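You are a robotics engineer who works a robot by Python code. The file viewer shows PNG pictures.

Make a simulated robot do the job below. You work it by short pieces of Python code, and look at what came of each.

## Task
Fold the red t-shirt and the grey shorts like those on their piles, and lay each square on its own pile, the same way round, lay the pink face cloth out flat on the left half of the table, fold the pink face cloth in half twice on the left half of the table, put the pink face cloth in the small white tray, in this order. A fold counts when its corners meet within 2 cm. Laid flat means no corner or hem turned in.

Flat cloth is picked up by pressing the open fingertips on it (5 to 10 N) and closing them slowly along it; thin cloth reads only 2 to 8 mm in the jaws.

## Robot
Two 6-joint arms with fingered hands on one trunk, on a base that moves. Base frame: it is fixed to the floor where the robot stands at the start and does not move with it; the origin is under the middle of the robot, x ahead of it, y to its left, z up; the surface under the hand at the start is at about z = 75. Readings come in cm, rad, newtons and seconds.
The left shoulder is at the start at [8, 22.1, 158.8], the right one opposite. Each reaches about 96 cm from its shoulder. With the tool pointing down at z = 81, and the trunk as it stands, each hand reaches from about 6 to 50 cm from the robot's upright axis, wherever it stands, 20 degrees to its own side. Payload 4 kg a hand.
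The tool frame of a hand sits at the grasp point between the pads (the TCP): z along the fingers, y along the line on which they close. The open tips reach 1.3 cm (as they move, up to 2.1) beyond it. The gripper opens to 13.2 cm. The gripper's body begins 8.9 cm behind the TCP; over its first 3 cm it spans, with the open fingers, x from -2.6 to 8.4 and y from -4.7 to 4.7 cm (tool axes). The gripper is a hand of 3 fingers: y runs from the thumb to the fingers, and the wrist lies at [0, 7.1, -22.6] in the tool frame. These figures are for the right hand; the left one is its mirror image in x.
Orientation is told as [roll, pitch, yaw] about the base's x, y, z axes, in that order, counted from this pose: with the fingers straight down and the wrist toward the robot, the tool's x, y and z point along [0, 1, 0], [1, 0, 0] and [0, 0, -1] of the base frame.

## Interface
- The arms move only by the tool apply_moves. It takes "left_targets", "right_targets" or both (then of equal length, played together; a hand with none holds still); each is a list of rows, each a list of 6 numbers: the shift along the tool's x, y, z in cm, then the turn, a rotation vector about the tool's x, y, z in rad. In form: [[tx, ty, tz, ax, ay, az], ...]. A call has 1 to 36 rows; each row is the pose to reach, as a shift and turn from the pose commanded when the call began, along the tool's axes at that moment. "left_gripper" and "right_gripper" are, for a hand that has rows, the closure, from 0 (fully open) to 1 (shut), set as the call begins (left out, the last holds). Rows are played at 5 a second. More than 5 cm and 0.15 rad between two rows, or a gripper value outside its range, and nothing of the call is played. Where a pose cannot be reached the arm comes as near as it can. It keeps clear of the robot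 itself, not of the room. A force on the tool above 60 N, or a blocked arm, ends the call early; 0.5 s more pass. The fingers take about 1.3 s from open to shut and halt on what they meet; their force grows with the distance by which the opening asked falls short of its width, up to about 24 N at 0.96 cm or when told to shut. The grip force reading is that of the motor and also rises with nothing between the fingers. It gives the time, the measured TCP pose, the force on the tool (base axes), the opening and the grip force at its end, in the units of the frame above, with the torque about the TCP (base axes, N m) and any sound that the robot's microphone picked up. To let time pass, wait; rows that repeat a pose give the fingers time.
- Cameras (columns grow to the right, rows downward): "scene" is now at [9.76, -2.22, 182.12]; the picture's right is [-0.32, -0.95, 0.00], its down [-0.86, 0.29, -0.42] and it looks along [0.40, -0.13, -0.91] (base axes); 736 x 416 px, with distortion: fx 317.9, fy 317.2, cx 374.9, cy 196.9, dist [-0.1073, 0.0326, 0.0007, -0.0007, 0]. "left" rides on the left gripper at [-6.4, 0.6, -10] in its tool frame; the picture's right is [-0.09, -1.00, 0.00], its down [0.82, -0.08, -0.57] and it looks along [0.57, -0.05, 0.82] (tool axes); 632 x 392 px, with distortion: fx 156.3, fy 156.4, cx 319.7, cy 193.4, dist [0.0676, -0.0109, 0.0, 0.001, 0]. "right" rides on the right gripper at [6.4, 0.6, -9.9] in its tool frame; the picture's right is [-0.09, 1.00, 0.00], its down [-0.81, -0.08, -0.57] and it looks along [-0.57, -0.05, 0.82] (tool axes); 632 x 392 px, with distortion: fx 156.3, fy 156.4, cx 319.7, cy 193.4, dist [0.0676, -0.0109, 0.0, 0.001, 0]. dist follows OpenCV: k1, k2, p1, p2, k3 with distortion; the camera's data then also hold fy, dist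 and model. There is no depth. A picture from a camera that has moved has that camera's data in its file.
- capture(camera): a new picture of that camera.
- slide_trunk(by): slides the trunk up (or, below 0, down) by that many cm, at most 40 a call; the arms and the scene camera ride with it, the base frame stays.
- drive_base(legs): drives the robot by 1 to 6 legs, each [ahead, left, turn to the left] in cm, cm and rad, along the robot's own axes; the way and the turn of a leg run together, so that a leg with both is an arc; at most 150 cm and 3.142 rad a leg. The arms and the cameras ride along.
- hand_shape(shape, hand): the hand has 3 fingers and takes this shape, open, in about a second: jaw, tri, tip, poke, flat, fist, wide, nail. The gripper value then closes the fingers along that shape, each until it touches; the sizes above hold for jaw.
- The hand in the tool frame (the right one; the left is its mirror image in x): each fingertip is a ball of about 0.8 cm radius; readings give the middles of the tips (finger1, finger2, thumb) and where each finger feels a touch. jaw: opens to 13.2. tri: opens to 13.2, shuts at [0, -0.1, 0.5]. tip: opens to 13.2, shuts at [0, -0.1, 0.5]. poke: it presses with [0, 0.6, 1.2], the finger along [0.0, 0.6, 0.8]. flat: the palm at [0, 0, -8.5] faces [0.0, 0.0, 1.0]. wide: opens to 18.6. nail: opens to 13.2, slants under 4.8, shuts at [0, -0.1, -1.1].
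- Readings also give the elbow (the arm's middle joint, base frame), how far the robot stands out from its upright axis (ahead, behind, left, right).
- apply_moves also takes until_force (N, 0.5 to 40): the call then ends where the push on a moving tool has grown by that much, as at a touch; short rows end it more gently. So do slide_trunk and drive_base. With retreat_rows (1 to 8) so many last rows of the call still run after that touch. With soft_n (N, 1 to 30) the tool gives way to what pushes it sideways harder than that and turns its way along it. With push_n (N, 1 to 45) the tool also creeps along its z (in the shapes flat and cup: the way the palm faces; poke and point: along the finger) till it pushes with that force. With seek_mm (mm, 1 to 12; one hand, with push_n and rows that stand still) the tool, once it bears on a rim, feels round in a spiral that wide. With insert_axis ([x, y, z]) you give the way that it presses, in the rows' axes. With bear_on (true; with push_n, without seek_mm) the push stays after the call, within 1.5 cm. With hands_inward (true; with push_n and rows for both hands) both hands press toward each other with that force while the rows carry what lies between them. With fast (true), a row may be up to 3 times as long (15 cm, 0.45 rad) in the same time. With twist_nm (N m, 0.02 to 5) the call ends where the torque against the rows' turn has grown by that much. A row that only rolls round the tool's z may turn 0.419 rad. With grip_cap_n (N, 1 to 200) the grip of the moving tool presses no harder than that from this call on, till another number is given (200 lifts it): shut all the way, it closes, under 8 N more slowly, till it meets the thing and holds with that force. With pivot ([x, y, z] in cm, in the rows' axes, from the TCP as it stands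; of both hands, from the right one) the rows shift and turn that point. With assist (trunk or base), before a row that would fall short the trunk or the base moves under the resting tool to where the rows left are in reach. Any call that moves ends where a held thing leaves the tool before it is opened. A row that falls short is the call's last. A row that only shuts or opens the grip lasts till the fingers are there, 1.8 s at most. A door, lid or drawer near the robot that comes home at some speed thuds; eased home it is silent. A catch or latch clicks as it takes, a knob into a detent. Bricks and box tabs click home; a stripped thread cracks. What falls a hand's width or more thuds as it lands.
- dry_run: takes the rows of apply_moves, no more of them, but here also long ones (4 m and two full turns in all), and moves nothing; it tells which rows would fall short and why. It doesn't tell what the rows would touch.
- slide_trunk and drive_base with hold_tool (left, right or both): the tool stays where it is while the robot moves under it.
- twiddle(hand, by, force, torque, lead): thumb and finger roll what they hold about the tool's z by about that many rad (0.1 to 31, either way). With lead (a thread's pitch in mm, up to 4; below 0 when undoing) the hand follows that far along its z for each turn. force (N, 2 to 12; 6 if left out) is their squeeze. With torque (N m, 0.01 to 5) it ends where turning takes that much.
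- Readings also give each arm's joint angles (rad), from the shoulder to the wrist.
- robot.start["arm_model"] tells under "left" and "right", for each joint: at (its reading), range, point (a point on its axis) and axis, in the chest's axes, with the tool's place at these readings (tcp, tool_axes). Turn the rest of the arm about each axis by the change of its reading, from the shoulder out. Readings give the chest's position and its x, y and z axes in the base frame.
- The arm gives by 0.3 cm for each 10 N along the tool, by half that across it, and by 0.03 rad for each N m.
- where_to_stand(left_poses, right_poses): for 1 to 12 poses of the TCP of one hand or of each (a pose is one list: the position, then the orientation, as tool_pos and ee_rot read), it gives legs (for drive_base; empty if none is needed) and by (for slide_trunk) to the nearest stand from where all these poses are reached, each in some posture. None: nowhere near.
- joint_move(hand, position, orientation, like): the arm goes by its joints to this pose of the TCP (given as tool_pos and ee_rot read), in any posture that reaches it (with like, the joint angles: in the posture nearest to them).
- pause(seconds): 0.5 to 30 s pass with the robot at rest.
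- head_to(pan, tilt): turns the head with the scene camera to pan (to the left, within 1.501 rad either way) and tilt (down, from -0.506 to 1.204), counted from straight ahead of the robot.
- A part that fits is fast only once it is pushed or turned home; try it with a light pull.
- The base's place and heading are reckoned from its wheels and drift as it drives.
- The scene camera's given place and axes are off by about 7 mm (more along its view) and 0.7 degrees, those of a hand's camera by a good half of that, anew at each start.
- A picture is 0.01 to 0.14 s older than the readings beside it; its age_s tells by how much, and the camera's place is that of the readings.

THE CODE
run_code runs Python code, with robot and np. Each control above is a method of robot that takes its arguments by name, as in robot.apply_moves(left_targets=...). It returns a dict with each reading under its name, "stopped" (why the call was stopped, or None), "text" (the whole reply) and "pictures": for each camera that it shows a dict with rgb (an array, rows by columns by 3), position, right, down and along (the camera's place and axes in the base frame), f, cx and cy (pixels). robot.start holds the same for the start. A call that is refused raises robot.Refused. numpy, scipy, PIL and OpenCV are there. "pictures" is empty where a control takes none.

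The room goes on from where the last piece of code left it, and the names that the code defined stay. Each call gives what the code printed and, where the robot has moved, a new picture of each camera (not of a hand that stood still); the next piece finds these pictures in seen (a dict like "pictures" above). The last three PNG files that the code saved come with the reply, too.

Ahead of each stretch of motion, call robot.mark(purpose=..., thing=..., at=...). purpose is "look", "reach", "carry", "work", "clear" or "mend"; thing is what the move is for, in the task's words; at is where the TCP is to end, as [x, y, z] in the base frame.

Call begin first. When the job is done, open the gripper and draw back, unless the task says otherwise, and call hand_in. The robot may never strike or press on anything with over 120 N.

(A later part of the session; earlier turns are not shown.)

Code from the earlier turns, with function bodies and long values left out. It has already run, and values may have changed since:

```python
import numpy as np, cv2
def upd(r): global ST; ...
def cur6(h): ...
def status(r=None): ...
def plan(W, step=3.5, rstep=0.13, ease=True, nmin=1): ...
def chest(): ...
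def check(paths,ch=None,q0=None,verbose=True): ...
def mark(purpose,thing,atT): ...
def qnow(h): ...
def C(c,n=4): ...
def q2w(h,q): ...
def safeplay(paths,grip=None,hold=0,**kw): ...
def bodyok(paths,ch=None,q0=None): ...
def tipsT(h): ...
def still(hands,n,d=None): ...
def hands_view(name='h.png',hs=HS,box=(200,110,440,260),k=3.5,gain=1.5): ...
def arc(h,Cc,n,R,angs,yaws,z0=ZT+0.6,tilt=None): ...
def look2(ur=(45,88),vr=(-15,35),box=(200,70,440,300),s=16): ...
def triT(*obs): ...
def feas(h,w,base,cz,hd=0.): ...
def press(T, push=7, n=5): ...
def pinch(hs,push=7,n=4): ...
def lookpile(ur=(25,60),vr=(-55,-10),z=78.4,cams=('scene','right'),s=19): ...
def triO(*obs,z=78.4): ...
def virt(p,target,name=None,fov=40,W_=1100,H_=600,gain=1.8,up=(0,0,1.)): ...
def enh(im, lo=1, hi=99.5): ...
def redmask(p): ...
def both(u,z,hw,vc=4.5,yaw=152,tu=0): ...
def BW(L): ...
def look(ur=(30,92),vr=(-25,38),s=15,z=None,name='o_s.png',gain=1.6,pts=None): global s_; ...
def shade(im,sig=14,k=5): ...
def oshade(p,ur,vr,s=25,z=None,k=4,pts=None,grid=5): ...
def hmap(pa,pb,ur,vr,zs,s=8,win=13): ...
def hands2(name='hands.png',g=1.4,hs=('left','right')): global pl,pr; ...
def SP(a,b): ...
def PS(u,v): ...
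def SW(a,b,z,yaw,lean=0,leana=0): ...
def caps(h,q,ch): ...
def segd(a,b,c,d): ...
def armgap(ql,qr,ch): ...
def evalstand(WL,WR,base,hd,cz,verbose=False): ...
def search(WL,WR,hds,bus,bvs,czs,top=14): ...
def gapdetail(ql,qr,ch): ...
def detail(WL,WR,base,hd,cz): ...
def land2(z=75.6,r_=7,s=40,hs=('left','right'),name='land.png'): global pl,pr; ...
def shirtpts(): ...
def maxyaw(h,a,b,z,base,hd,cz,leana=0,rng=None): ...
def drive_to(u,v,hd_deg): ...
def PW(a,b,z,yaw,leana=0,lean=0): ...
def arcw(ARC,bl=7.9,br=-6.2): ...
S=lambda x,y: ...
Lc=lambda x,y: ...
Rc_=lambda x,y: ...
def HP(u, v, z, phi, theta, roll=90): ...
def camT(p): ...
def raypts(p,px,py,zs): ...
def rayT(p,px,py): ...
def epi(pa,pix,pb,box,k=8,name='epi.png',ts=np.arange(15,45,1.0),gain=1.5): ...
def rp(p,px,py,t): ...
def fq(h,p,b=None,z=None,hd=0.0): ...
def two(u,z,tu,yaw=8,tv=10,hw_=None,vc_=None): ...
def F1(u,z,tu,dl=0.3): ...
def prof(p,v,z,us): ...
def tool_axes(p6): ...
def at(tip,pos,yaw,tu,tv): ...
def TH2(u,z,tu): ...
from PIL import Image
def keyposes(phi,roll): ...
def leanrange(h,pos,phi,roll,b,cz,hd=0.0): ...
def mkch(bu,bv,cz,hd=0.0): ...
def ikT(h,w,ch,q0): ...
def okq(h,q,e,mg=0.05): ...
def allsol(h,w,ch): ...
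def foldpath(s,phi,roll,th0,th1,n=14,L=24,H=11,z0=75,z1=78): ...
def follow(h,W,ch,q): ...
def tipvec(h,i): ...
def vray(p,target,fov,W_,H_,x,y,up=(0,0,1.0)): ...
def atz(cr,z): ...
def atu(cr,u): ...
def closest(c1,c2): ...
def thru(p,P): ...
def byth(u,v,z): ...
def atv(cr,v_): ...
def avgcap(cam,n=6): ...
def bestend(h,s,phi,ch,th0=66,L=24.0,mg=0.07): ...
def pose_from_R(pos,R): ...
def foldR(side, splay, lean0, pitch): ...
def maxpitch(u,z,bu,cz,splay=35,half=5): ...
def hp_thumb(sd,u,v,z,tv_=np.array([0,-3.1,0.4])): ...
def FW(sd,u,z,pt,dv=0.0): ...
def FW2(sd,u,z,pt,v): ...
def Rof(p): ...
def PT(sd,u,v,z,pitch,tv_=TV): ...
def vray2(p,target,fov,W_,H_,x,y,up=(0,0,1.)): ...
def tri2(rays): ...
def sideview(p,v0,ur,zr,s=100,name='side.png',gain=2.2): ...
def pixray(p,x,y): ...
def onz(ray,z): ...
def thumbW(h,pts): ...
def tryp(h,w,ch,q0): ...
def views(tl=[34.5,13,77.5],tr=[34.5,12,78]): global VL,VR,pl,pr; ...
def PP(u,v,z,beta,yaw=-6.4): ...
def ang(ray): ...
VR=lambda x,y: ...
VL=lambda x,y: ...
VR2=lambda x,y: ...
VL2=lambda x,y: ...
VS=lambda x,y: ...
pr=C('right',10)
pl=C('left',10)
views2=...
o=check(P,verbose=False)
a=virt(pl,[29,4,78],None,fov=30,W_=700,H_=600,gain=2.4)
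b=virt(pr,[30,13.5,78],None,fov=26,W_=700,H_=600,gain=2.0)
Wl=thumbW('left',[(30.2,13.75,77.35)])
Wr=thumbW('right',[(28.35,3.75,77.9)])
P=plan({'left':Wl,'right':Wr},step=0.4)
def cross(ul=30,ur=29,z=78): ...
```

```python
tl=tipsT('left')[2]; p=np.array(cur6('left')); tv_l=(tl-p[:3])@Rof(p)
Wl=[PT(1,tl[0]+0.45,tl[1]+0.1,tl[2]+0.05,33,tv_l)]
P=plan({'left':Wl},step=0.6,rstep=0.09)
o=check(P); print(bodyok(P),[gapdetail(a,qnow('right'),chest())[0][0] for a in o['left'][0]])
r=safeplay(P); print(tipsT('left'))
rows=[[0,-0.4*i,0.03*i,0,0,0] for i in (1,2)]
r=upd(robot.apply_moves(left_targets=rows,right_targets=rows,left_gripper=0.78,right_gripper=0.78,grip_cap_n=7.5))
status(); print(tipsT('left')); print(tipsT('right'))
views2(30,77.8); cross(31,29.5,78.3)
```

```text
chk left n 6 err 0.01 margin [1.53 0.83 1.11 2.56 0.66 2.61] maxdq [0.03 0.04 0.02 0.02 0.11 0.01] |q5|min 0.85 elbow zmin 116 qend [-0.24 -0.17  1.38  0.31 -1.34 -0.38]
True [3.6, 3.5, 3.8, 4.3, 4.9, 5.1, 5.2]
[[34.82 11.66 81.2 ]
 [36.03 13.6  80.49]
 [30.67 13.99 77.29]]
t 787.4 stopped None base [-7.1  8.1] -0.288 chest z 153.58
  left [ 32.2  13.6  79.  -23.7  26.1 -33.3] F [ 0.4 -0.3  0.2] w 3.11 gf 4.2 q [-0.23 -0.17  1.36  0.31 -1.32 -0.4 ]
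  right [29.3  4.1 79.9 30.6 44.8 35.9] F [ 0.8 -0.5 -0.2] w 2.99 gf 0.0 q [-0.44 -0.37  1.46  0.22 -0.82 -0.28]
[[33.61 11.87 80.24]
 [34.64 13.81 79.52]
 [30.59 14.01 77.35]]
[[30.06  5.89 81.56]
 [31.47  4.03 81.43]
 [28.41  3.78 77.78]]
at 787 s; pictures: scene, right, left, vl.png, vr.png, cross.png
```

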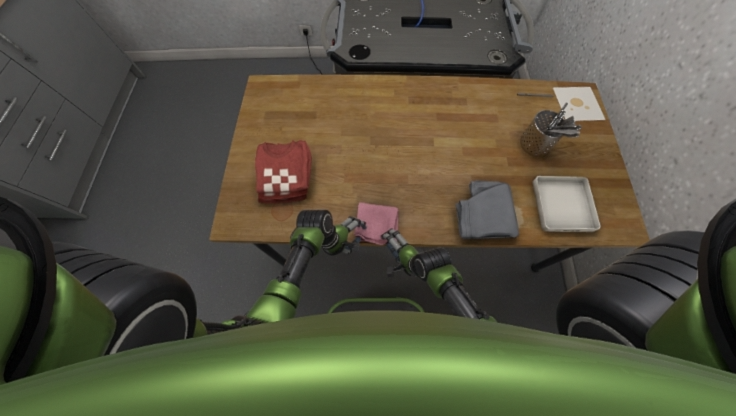

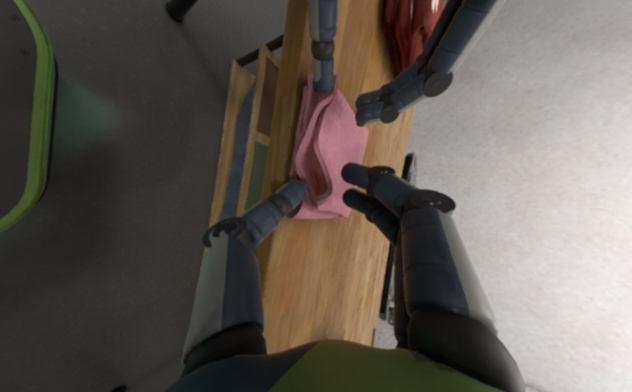

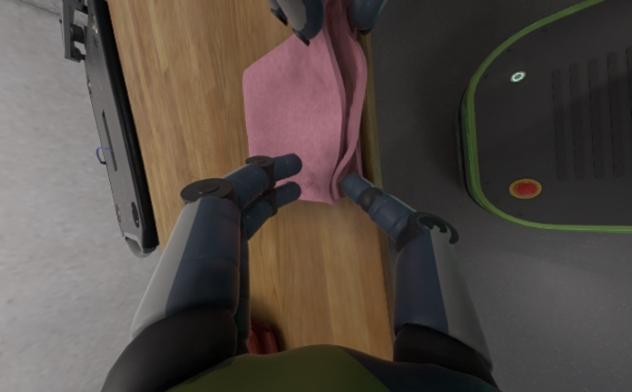

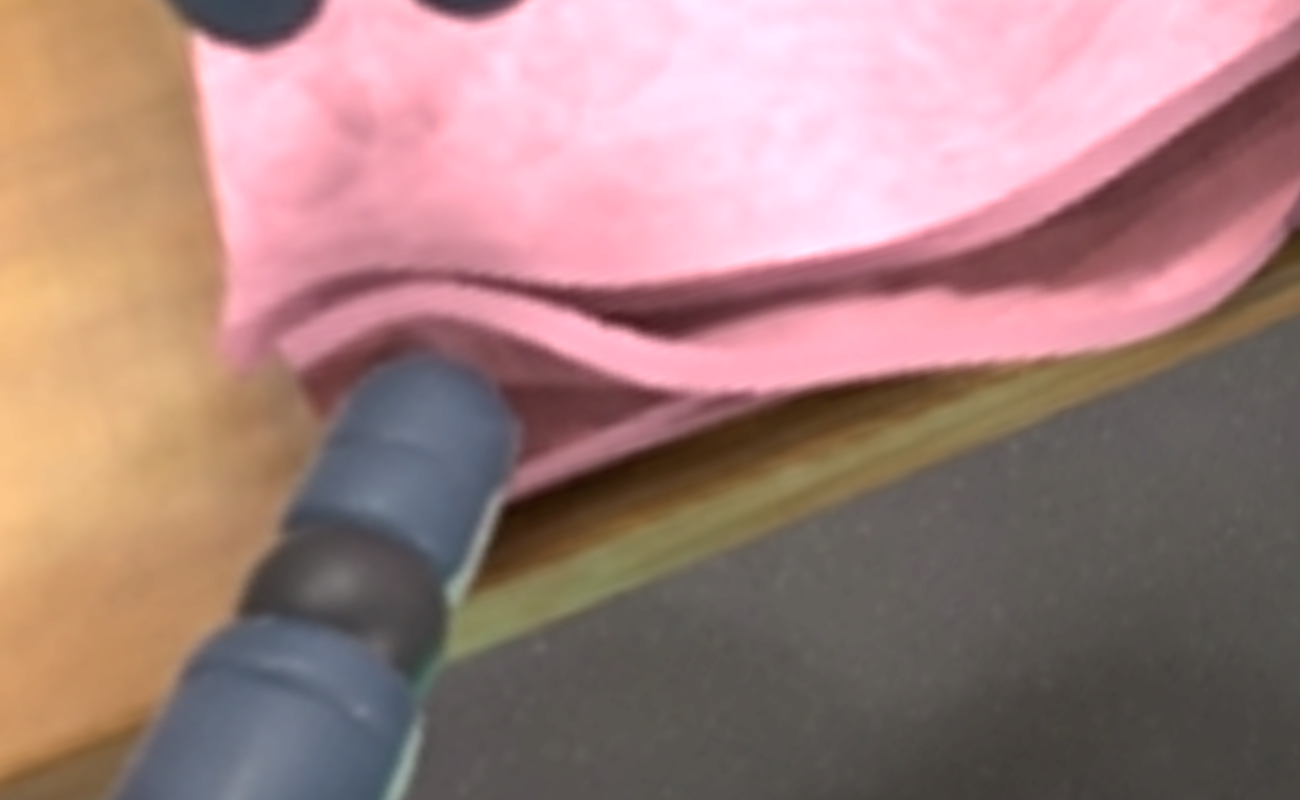

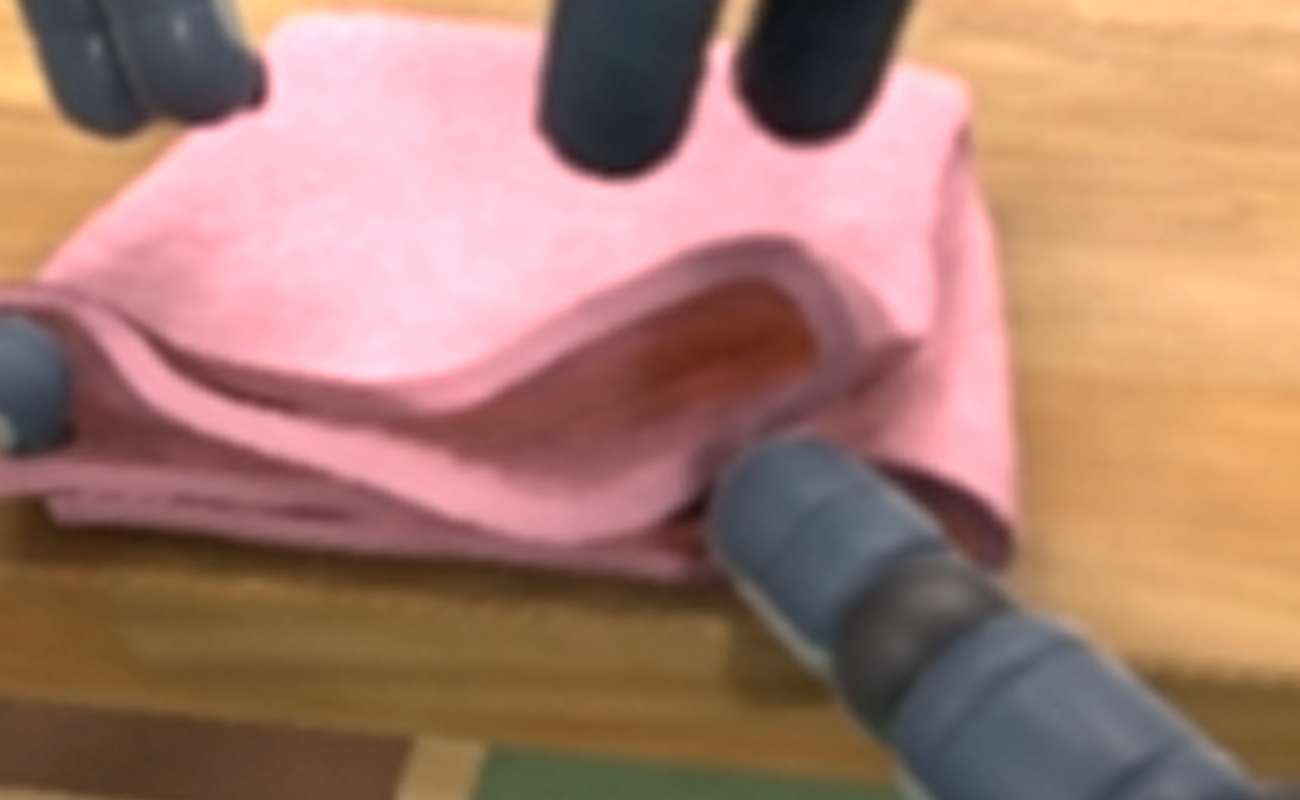

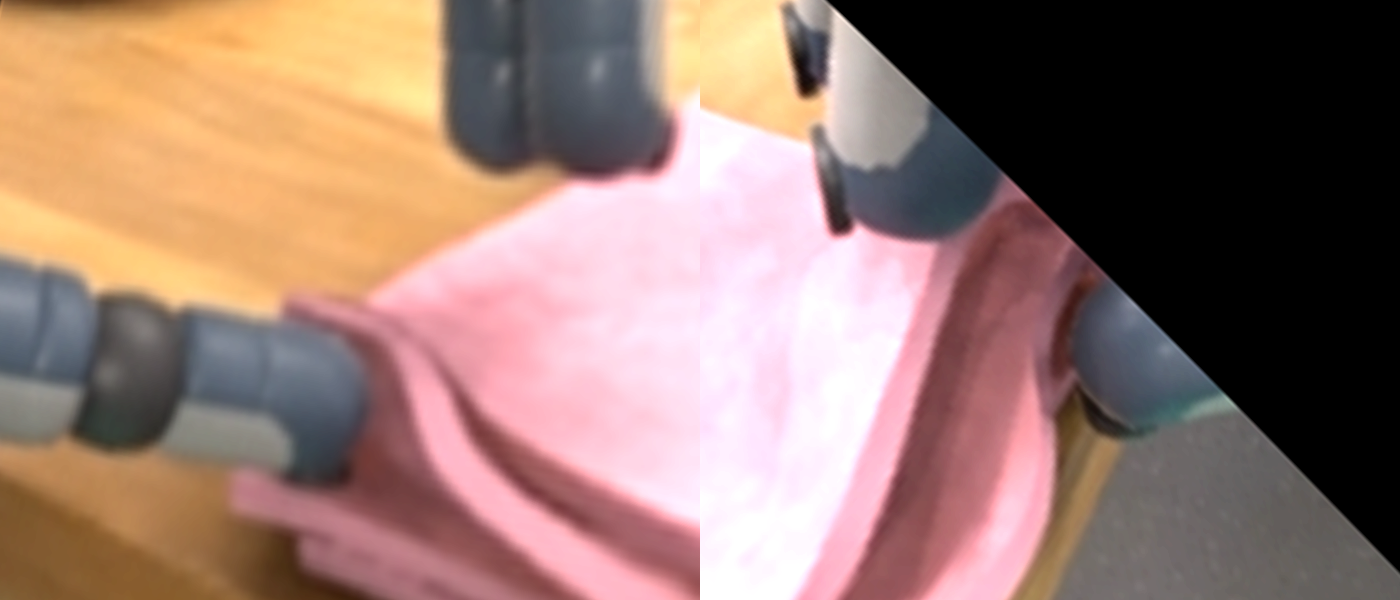

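```python
def tvec(h):
    t=tipsT(h)[2]; p=np.array(cur6(h)); return t,(t-p[:3])@Rof(p)
tl,tv_l=tvec('left'); tr,tv_r=tvec('right')
Wl=[PT(1,tl[0]+0.3,tl[1]-0.1,tl[2]-0.05,41,tv_l)]
Wr=[PT(-1,tr[0]+0.15,tr[1]+0.1,tr[2]+0.45,27,tv_r)]
P=plan({'left':Wl,'right':Wr},step=0.6,rstep=0.08)
o=check(P); print(bodyok(P),[gapdetail(a,b,chest())[0][0] for a,b in zip(o['left'][0],o['right'][0])])
r=safeplay(P); print(tipsT('left')); print(tipsT('right'))
rows=[[0,-0.35*i,0.03*i,0,0,0] for i in (1,2)]
r=upd(robot.apply_moves(left_targets=rows,right_targets=rows,left_gripper=0.87,right_gripper=0.87))
status(); print(tipsT('left')); print(tipsT('right'))
def views3(ul=31.5,ur=29.5,z=78.2):
    global pl,pr
    pl=C('left',6); pr=C('right',6)
    a=virt(pl,[ul,13.5,z],None,fov=36,W_=700,H_=650,gain=1.9); b=virt(pr,[ur,4,z],None,fov=36,W_=700,H_=650,gain=1.9)
    c=virt(pr,[ul,13.5,z],None,fov=32,W_=700,H_=550,gain=1.9); d=virt(pl,[ur,4,z],None,fov=32,W_=700,H_=550,gain=1.9)
    Image.fromarray(np.vstack([np.hstack([a,b]),np.hstack([c,d])])).save('four.png')
views3()
```

```text
chk left n 5 err 0.01 margin [1.64 0.99 1.2  2.54 0.53 2.61] maxdq [0.01 0.02 0.02 0.   0.04 0.01] |q5|min 1.32 elbow zmin 116 qend [-0.22 -0.09  1.3   0.33 -1.47 -0.37]
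 chk right n 5 err 0.01 margin [1.46 0.78 1.07 2.57 0.8  2.67] maxdq [0.03 0.03 0.02 0.02 0.1  0.02] |q5|min 0.82 elbow zmin 117 qend [-0.33 -0.28  1.49  0.29 -1.21 -0.33]
True [5.6, 5.6, 5.6, 5.5, 5.2, 5.2]
[[34.29 11.7  79.79]
 [35.22 13.64 78.96]
 [30.77 13.74 77.21]]
[[31.32  5.97 81.73]
 [32.52  4.09 81.1 ]
 [28.44  3.91 78.35]]
t 790.1 stopped None base [-7.1  8.1] -0.288 chest z 153.61
  left [ 32.2  13.6  78.4 -21.6  19.2 -32.5] F [-0.7  0.2 -0.3] w 1.81 gf 0.0 q [-0.21 -0.09  1.29  0.32 -1.46 -0.38]
  right [29.7  4.2 79.6 25.6 31.8 33.8] F [-0.7  0.1  0.3] w 1.76 gf 0.1 q [-0.34 -0.28  1.46  0.3  -1.18 -0.32]
[[33.29 11.97 79.27]
 [34.3  13.93 78.4 ]
 [30.79 13.75 77.23]]
[[30.58  5.76 80.63]
 [31.67  3.78 80.15]
 [28.65  3.97 78.21]]
at 790 s; pictures: scene, right, left, four.png
```

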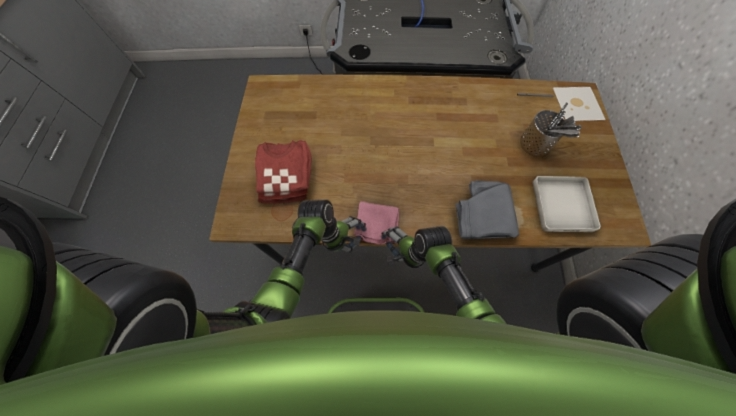

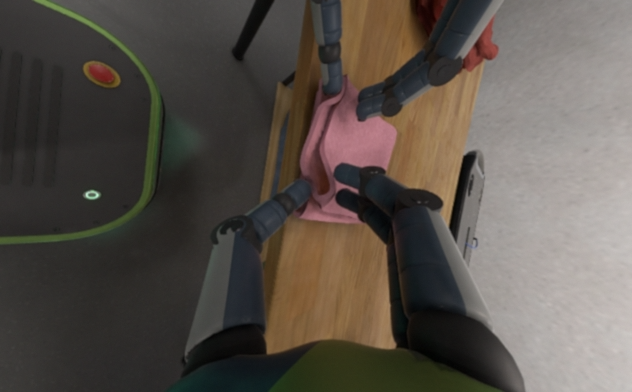

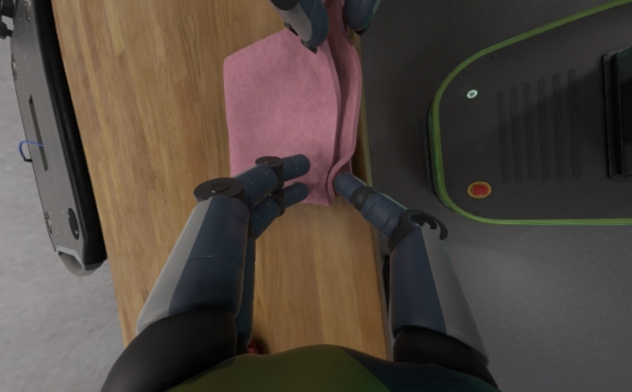

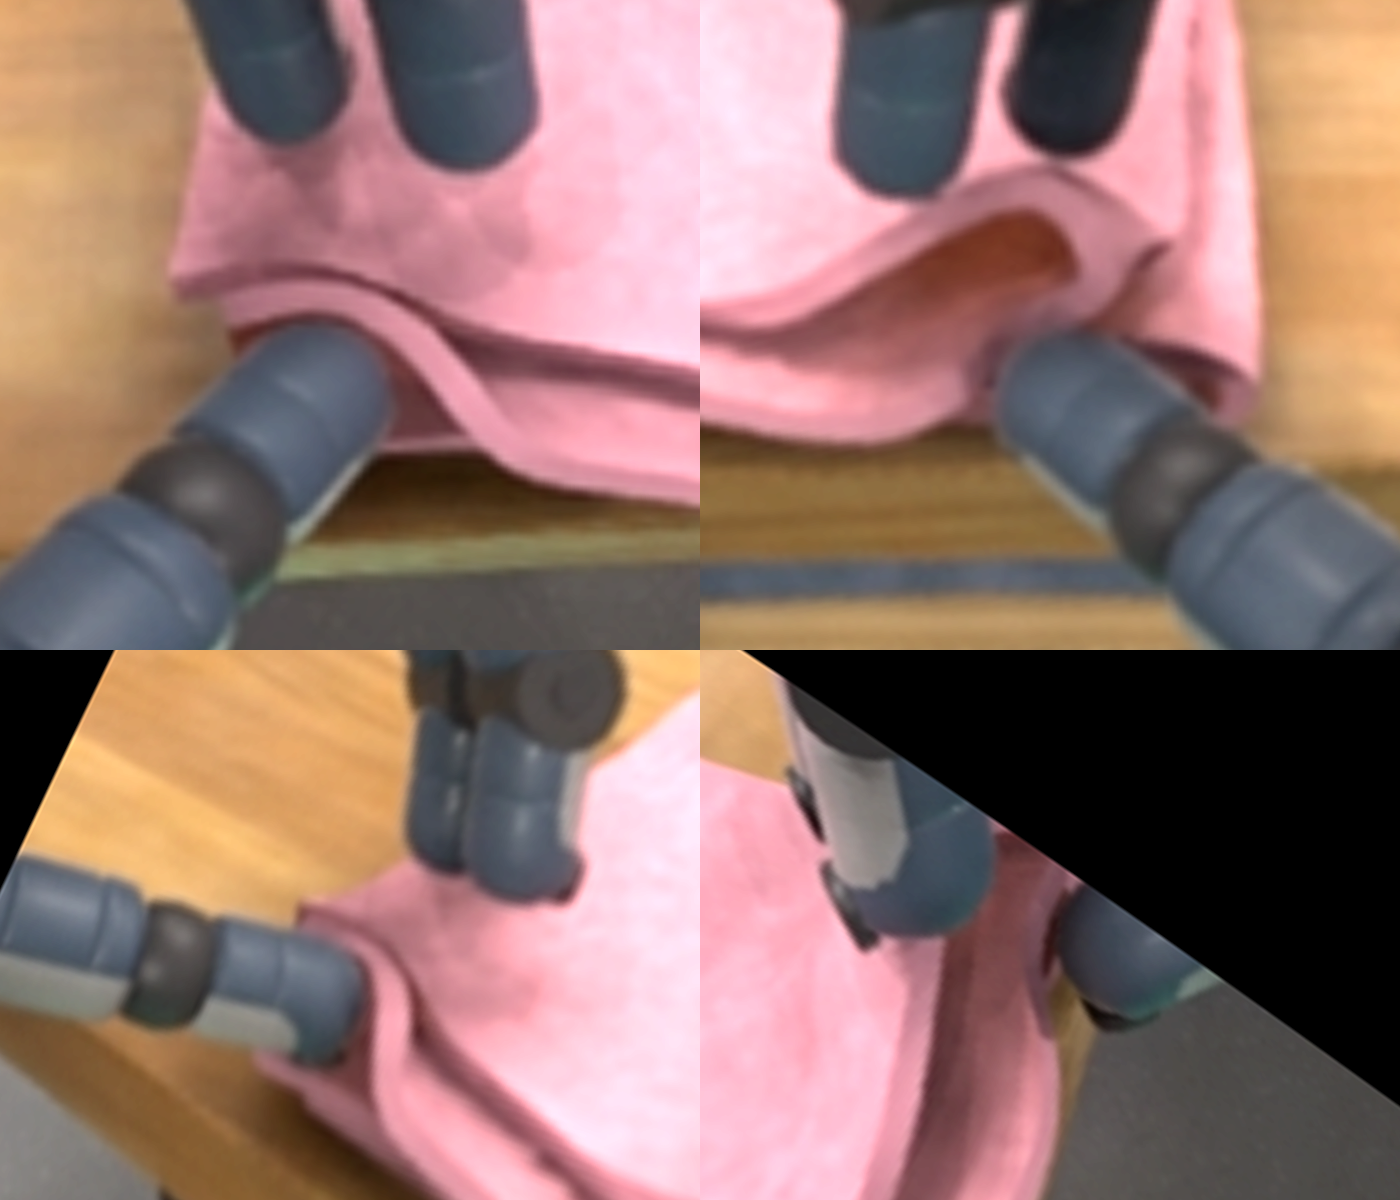

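```python
rows=[[0,-0.15*i,0.0,0,0,0] for i in (1,2)]+[[0,-0.3,0,0,0,0]]*2
r=upd(robot.apply_moves(left_targets=rows,right_targets=rows,left_gripper=1.0,right_gripper=1.0,grip_cap_n=7.5))
status(); print(tipsT('left')); print(tipsT('right'))
views3()
```

```text
t 791.5 stopped None base [-7.1  8.1] -0.288 chest z 153.61
  left [ 32.   13.6  78.4 -21.5  19.3 -32.4] F [-0.8  0.8 -0.4] w 0.01 gf 7.4 q [-0.21 -0.1   1.29  0.32 -1.45 -0.38]
  right [29.4  4.2 79.5 25.7 31.8 33.8] F [-1.  -0.3 -0.8] w 0.01 gf 7.6 q [-0.34 -0.29  1.46  0.3  -1.17 -0.32]
[[31.87 12.34 78.45]
 [33.39 13.99 77.66]
 [31.53 13.48 77.53]]
[[29.1   5.39 79.48]
 [30.88  3.66 79.07]
 [29.11  4.31 78.62]]
at 792 s; pictures: scene, right, left, four.png
```

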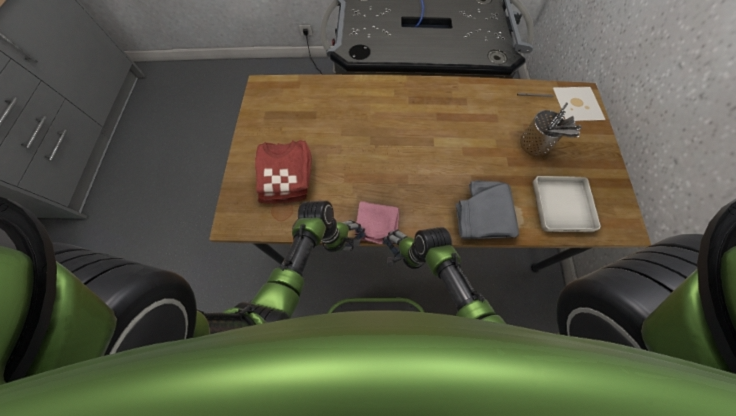

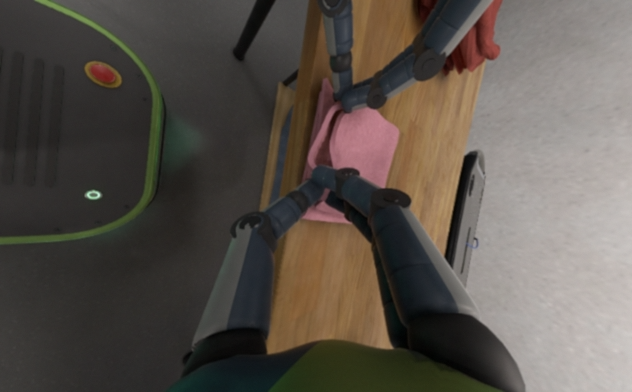

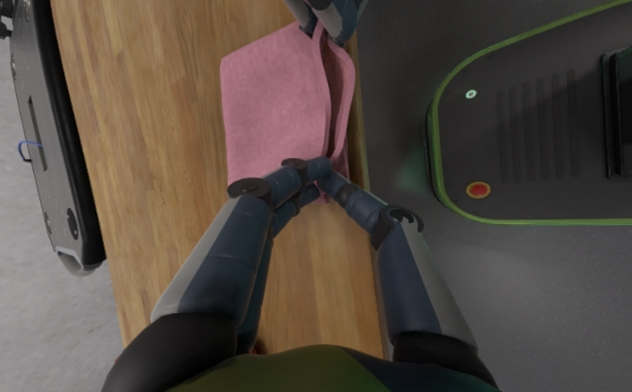

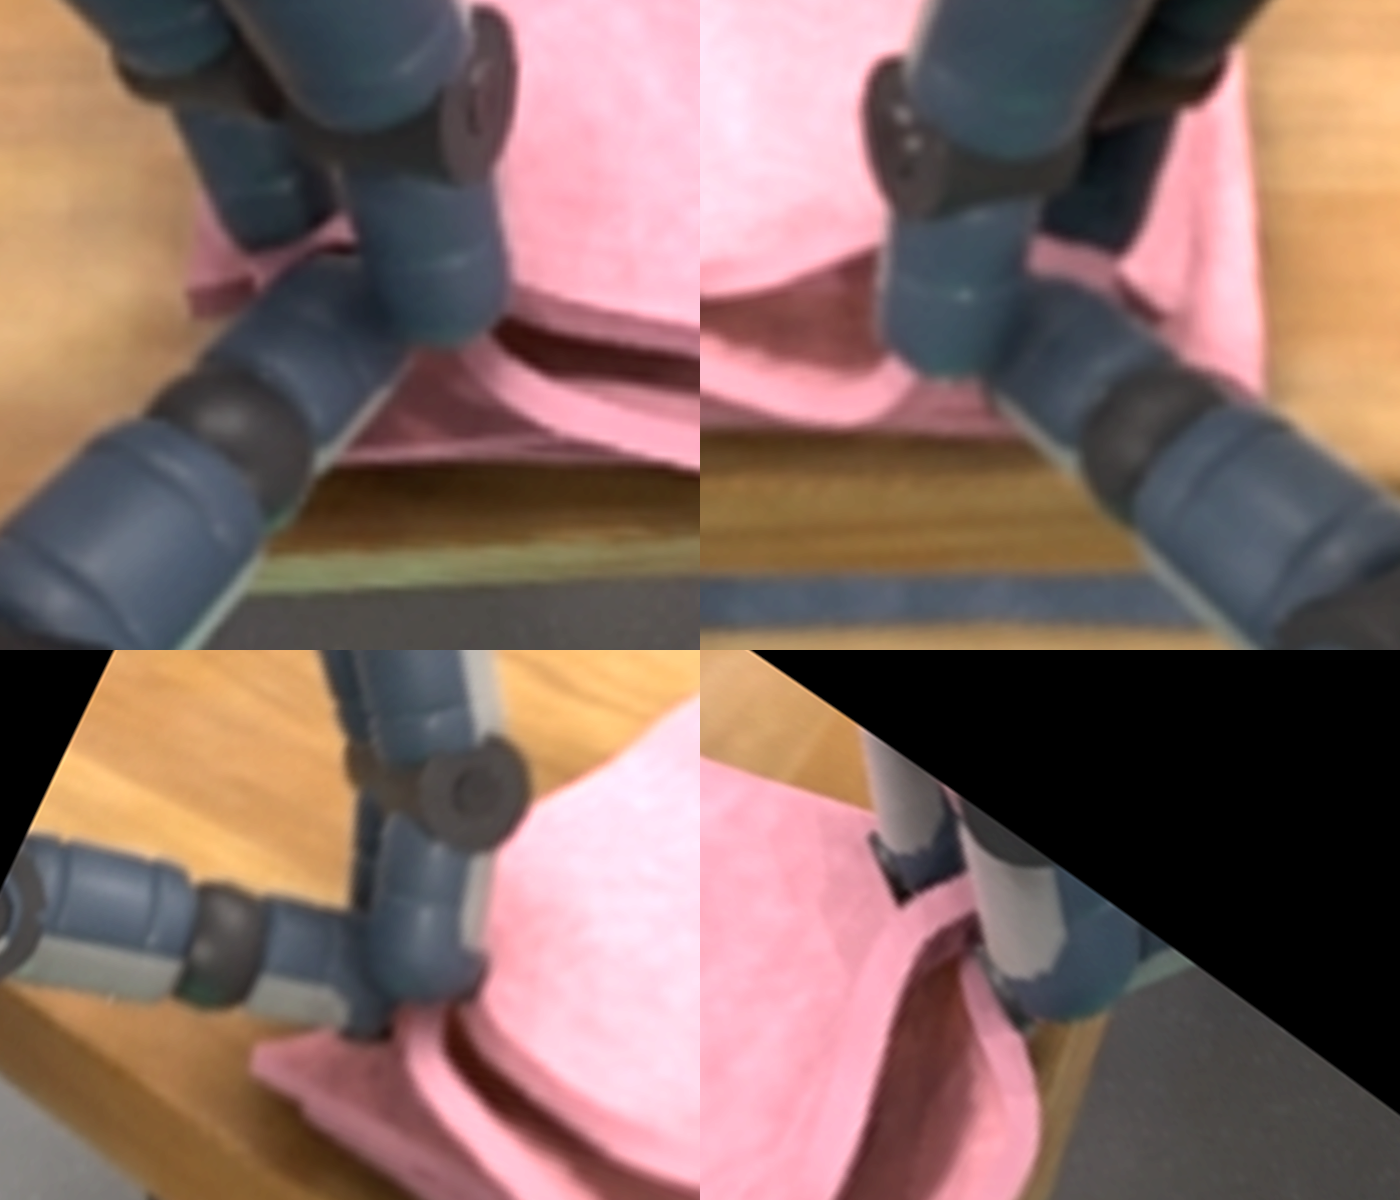

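```python
pl6=np.array(cur6('left')); pr6=np.array(cur6('right'))
Wl=[list(pl6+[-0.2,0,3.0,0,0,0])]; Wr=[list(pr6+[0.8,-0.3,2.6,0,0,0])]
mark('mend','pink face cloth',Wl[-1][:3])
r=safeplay(plan({'left':Wl,'right':Wr},step=0.6)); status(); print(tipsT('left')); print(tipsT('right'))
views3(31.5,30,79.3)
virt(pr,[31,8,78],'vr.png',fov=70,W_=1400,H_=900,gain=1.7)
virt(pl,[33,9,78],'vl.png',fov=75,W_=1200,H_=1000,gain=1.7,up=(1,0,0))
```

```text
t 793.6 stopped None base [-7.1  8.1] -0.288 chest z 153.61
  left [ 31.8  13.6  81.  -21.7  19.3 -32.5] F [0.2 0.7 0.4] w 0.01 gf 7.2 q [-0.22 -0.14  1.42  0.32 -1.54 -0.35]
  right [30.1  3.7 82.  25.7 31.8 33.8] F [-0.5  0.6  0.3] w 0.01 gf 6.9 q [-0.31 -0.3   1.56  0.29 -1.25 -0.33]
[[31.47 12.4  81.17]
 [33.14 14.05 80.34]
 [31.24 13.5  80.23]]
[[29.82  4.94 81.98]
 [31.61  3.2  81.57]
 [29.84  3.86 81.12]]
at 794 s; pictures: scene, right, left, four.png, vr.png, vl.png
```

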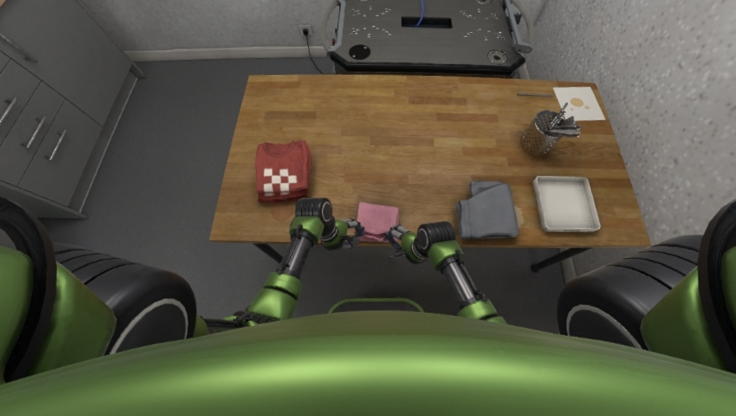

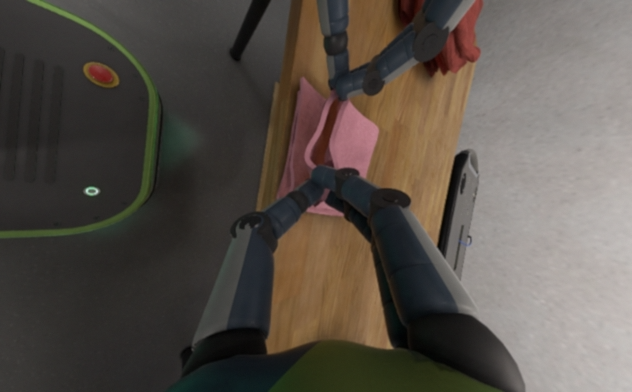

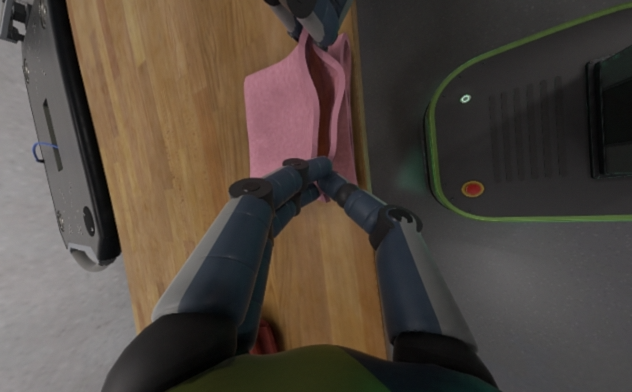

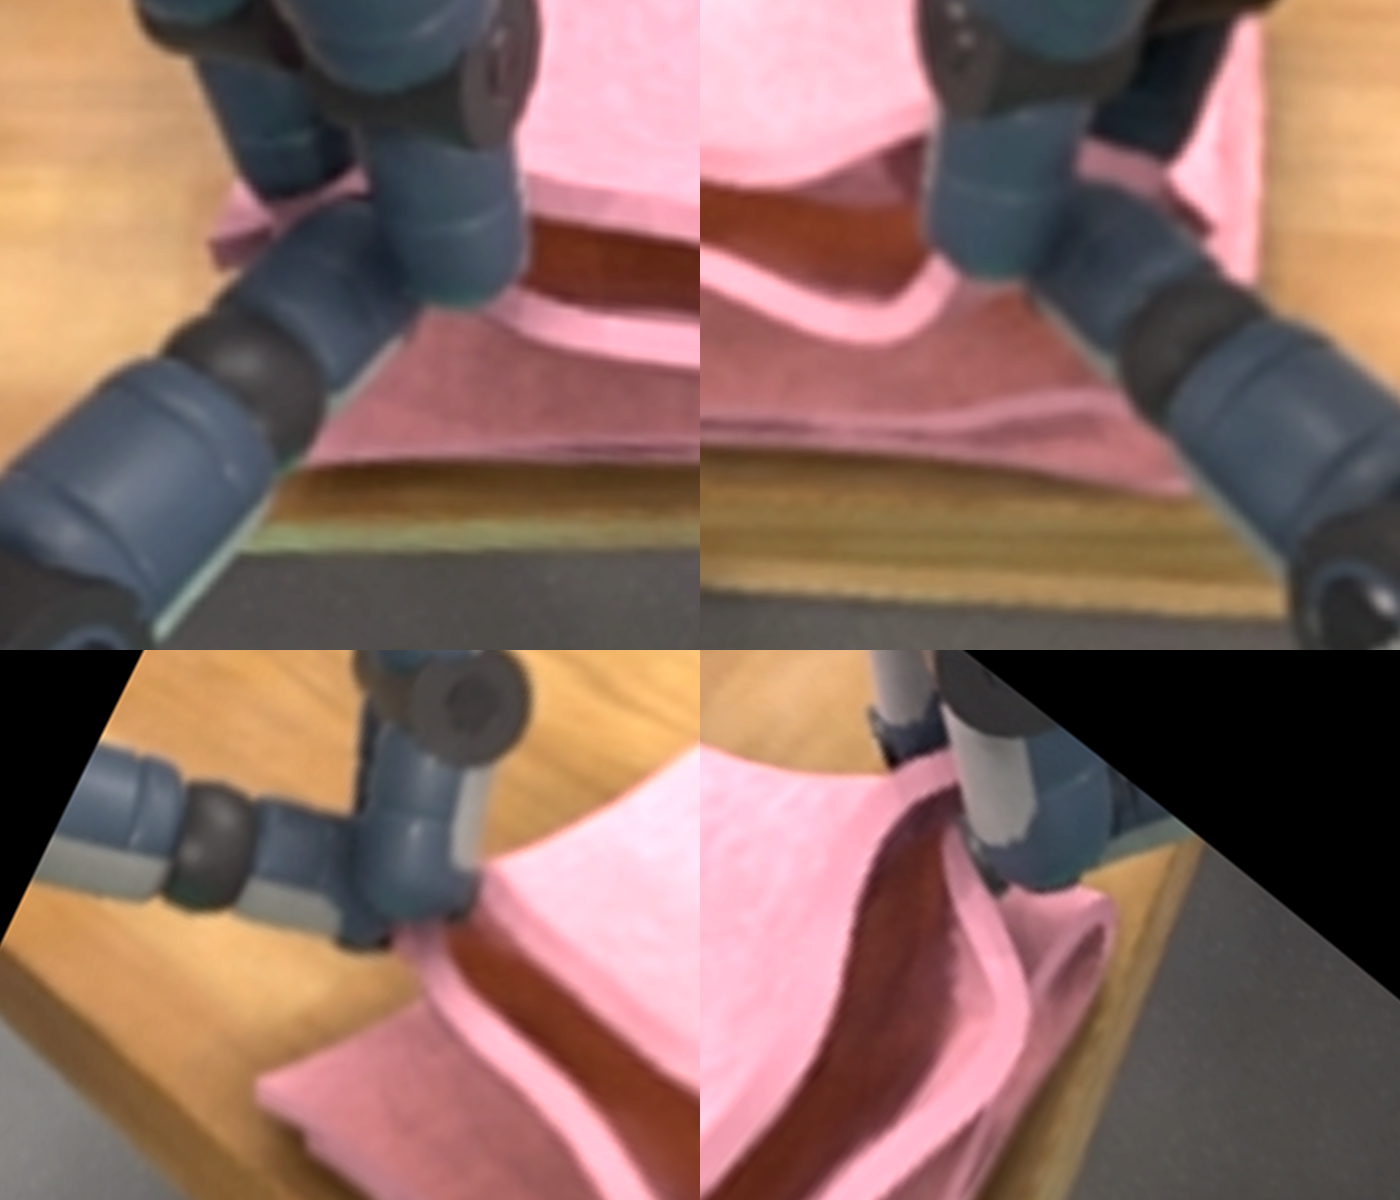

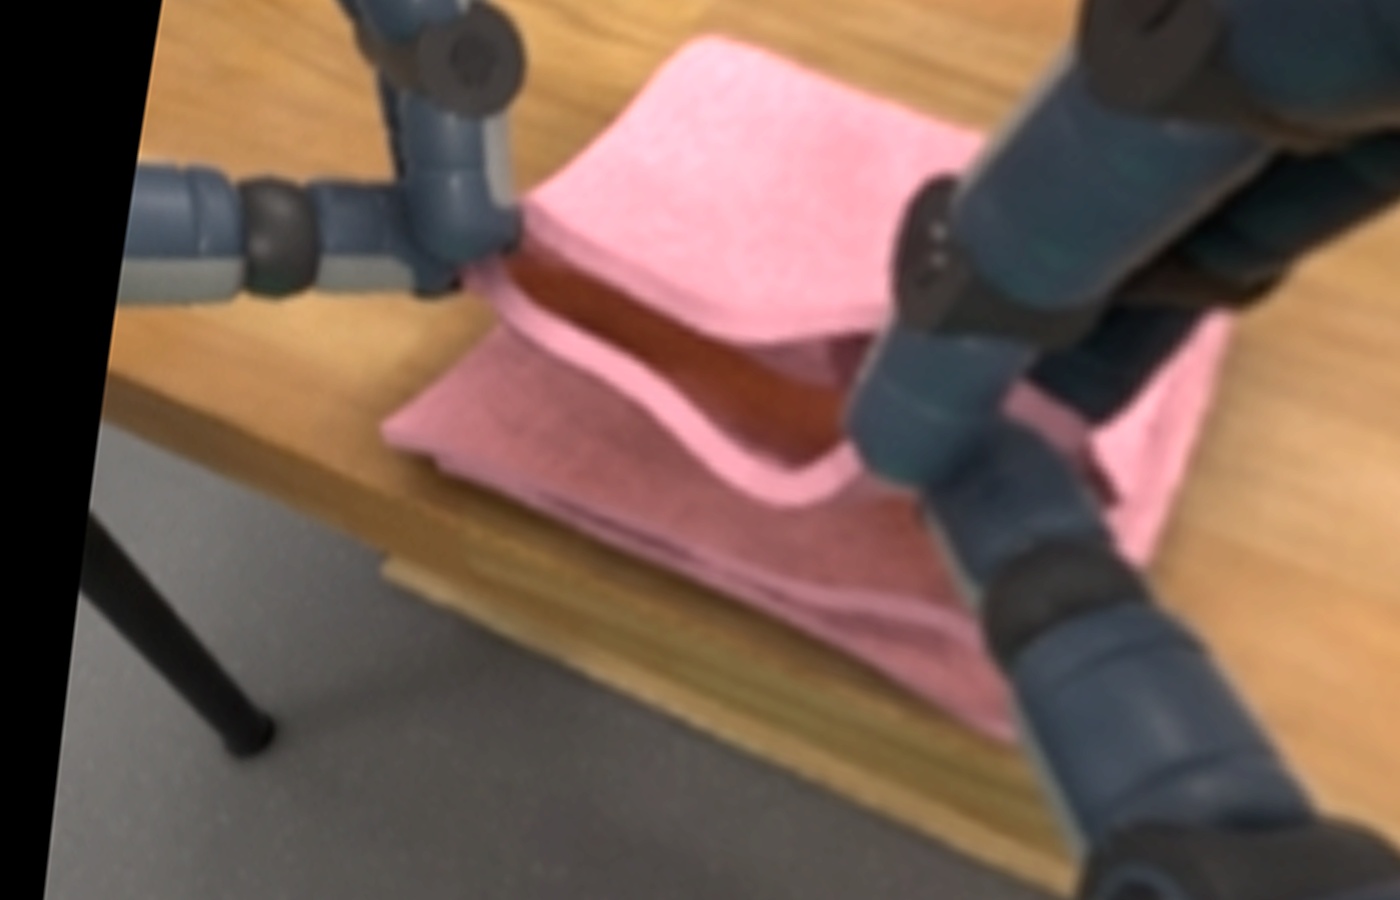

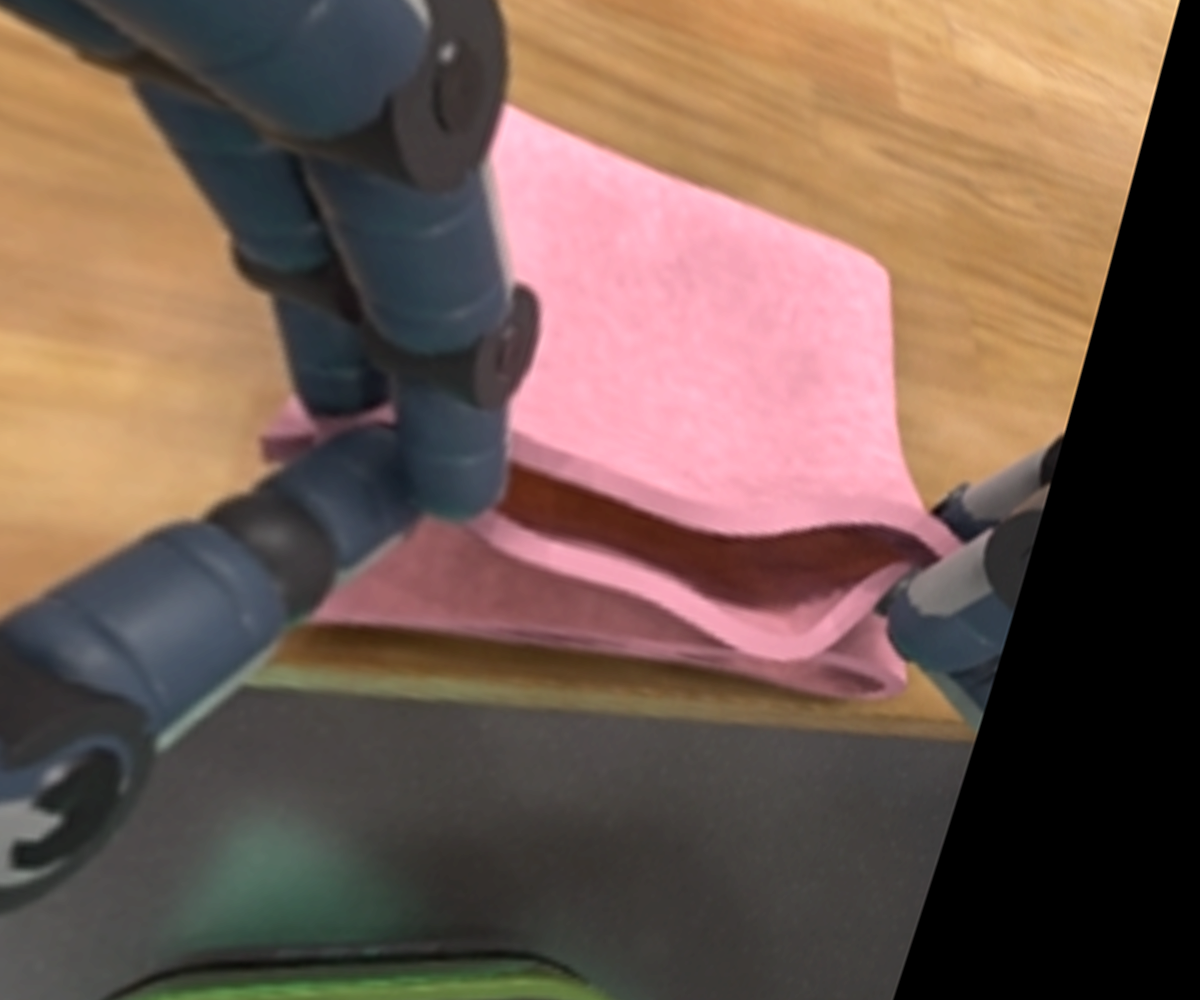

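```python
def pvec(h):
    t=tipsT(h); m=(t[1]+t[2])/2; p=np.array(cur6(h)); return m,(m-p[:3])@Rof(p)
ml,pv_l=pvec('left'); mr,pv_r=pvec('right'); print(ml,mr)
VRx=lambda x,y: vray2(pr,[31,8,78],70,1400,900,x,y)
print('L3 corner',onz(VRx(382,430),76.1),'L4',onz(VRx(440,468),75.2),'edge',onz(VRx(300,452),75.19),onz(VRx(900,730),75.19))
PL=lambda u,v,z,pt: PT(1,u,v,z,pt,pv_l); PR=lambda u,v,z,pt: PT(-1,u,v,z,pt,pv_r)
Wl=[PL(34,13.4,83.3,40),PL(35.6,12.6,85.2,38),PL(33.2,12.35,82.6,31),PL(31.4,12.4,80.0,24)]
Wr=[PR(33,3.1,84,30),PR(34.6,2.3,85.7,32),PR(32.0,2.05,83.2,27),PR(30.0,2.15,80.8,22)]
P=plan({'left':Wl,'right':Wr},step=0.9,rstep=0.08)
o=check(P); ok=bodyok(P); g=[gapdetail(a,b,chest())[0][0] for a,b in zip(o['left'][0],o['right'][0])]; print(ok,g)
if ok and min(g)>=3.3:
    mark('mend','pink face cloth',Wl[-1][:3])
    r=safeplay(P); status(); print(pvec('left')[0],pvec('right')[0])
    views3(30.5,29.5,78.3)
    virt(pr,[31,8,77.5],'vr.png',fov=70,W_=1400,H_=900,gain=1.7)
    virt(pl,[31,8,77.5],'vl.png',fov=70,W_=1400,H_=900,gain=1.8)
```

```text
[32.19 13.77 80.29] [30.72  3.53 81.34]
L3 corner [30.22 14.38 76.1 ] L4 [30.41 13.4  75.2 ] edge [29.58 16.18 75.19] [29.07  3.47 75.19]
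 chk left n 17 err 0.02 margin [1.53 0.86 1.01 2.54 0.37 2.65] maxdq [0.01 0.03 0.02 0.01 0.06 0.01] |q5|min 1.16 elbow zmin 116 qend [-0.34 -0.29  1.5   0.28 -1.16 -0.32]
 chk right n 17 err 0.02 margin [1.57 0.79 0.93 2.57 0.48 2.61] maxdq [0.02 0.02 0.02 0.   0.05 0.01] |q5|min 1.14 elbow zmin 116 qend [-0.28 -0.36  1.56  0.28 -1.14 -0.39]
True [5.2, 5.2, 5.1, 5.0, 4.9, 4.9, 4.8, 4.8, 4.7, 4.6, 4.6, 4.6, 4.6, 4.6, 4.6, 4.6, 4.6, 4.6]
t 797.6 stopped None base [-7.1  8.1] -0.288 chest z 153.61
  left [ 30.7  12.2  80.7 -26.7  34.2 -34. ] F [ 0.2 -1.2 -0.7] w 0.01 gf 7.4 q [-0.34 -0.29  1.49  0.28 -1.15 -0.32]
  right [29.5  2.3 81.4 27.6 35.7 34.6] F [ 0.2  0.4 -0.1] w 0.01 gf 7.3 q [-0.28 -0.35  1.55  0.28 -1.14 -0.4 ]
[31.39 12.33 80.17] [30.18  2.16 80.79]
at 798 s; pictures: scene, right, left, four.png, vr.png, vl.png
```

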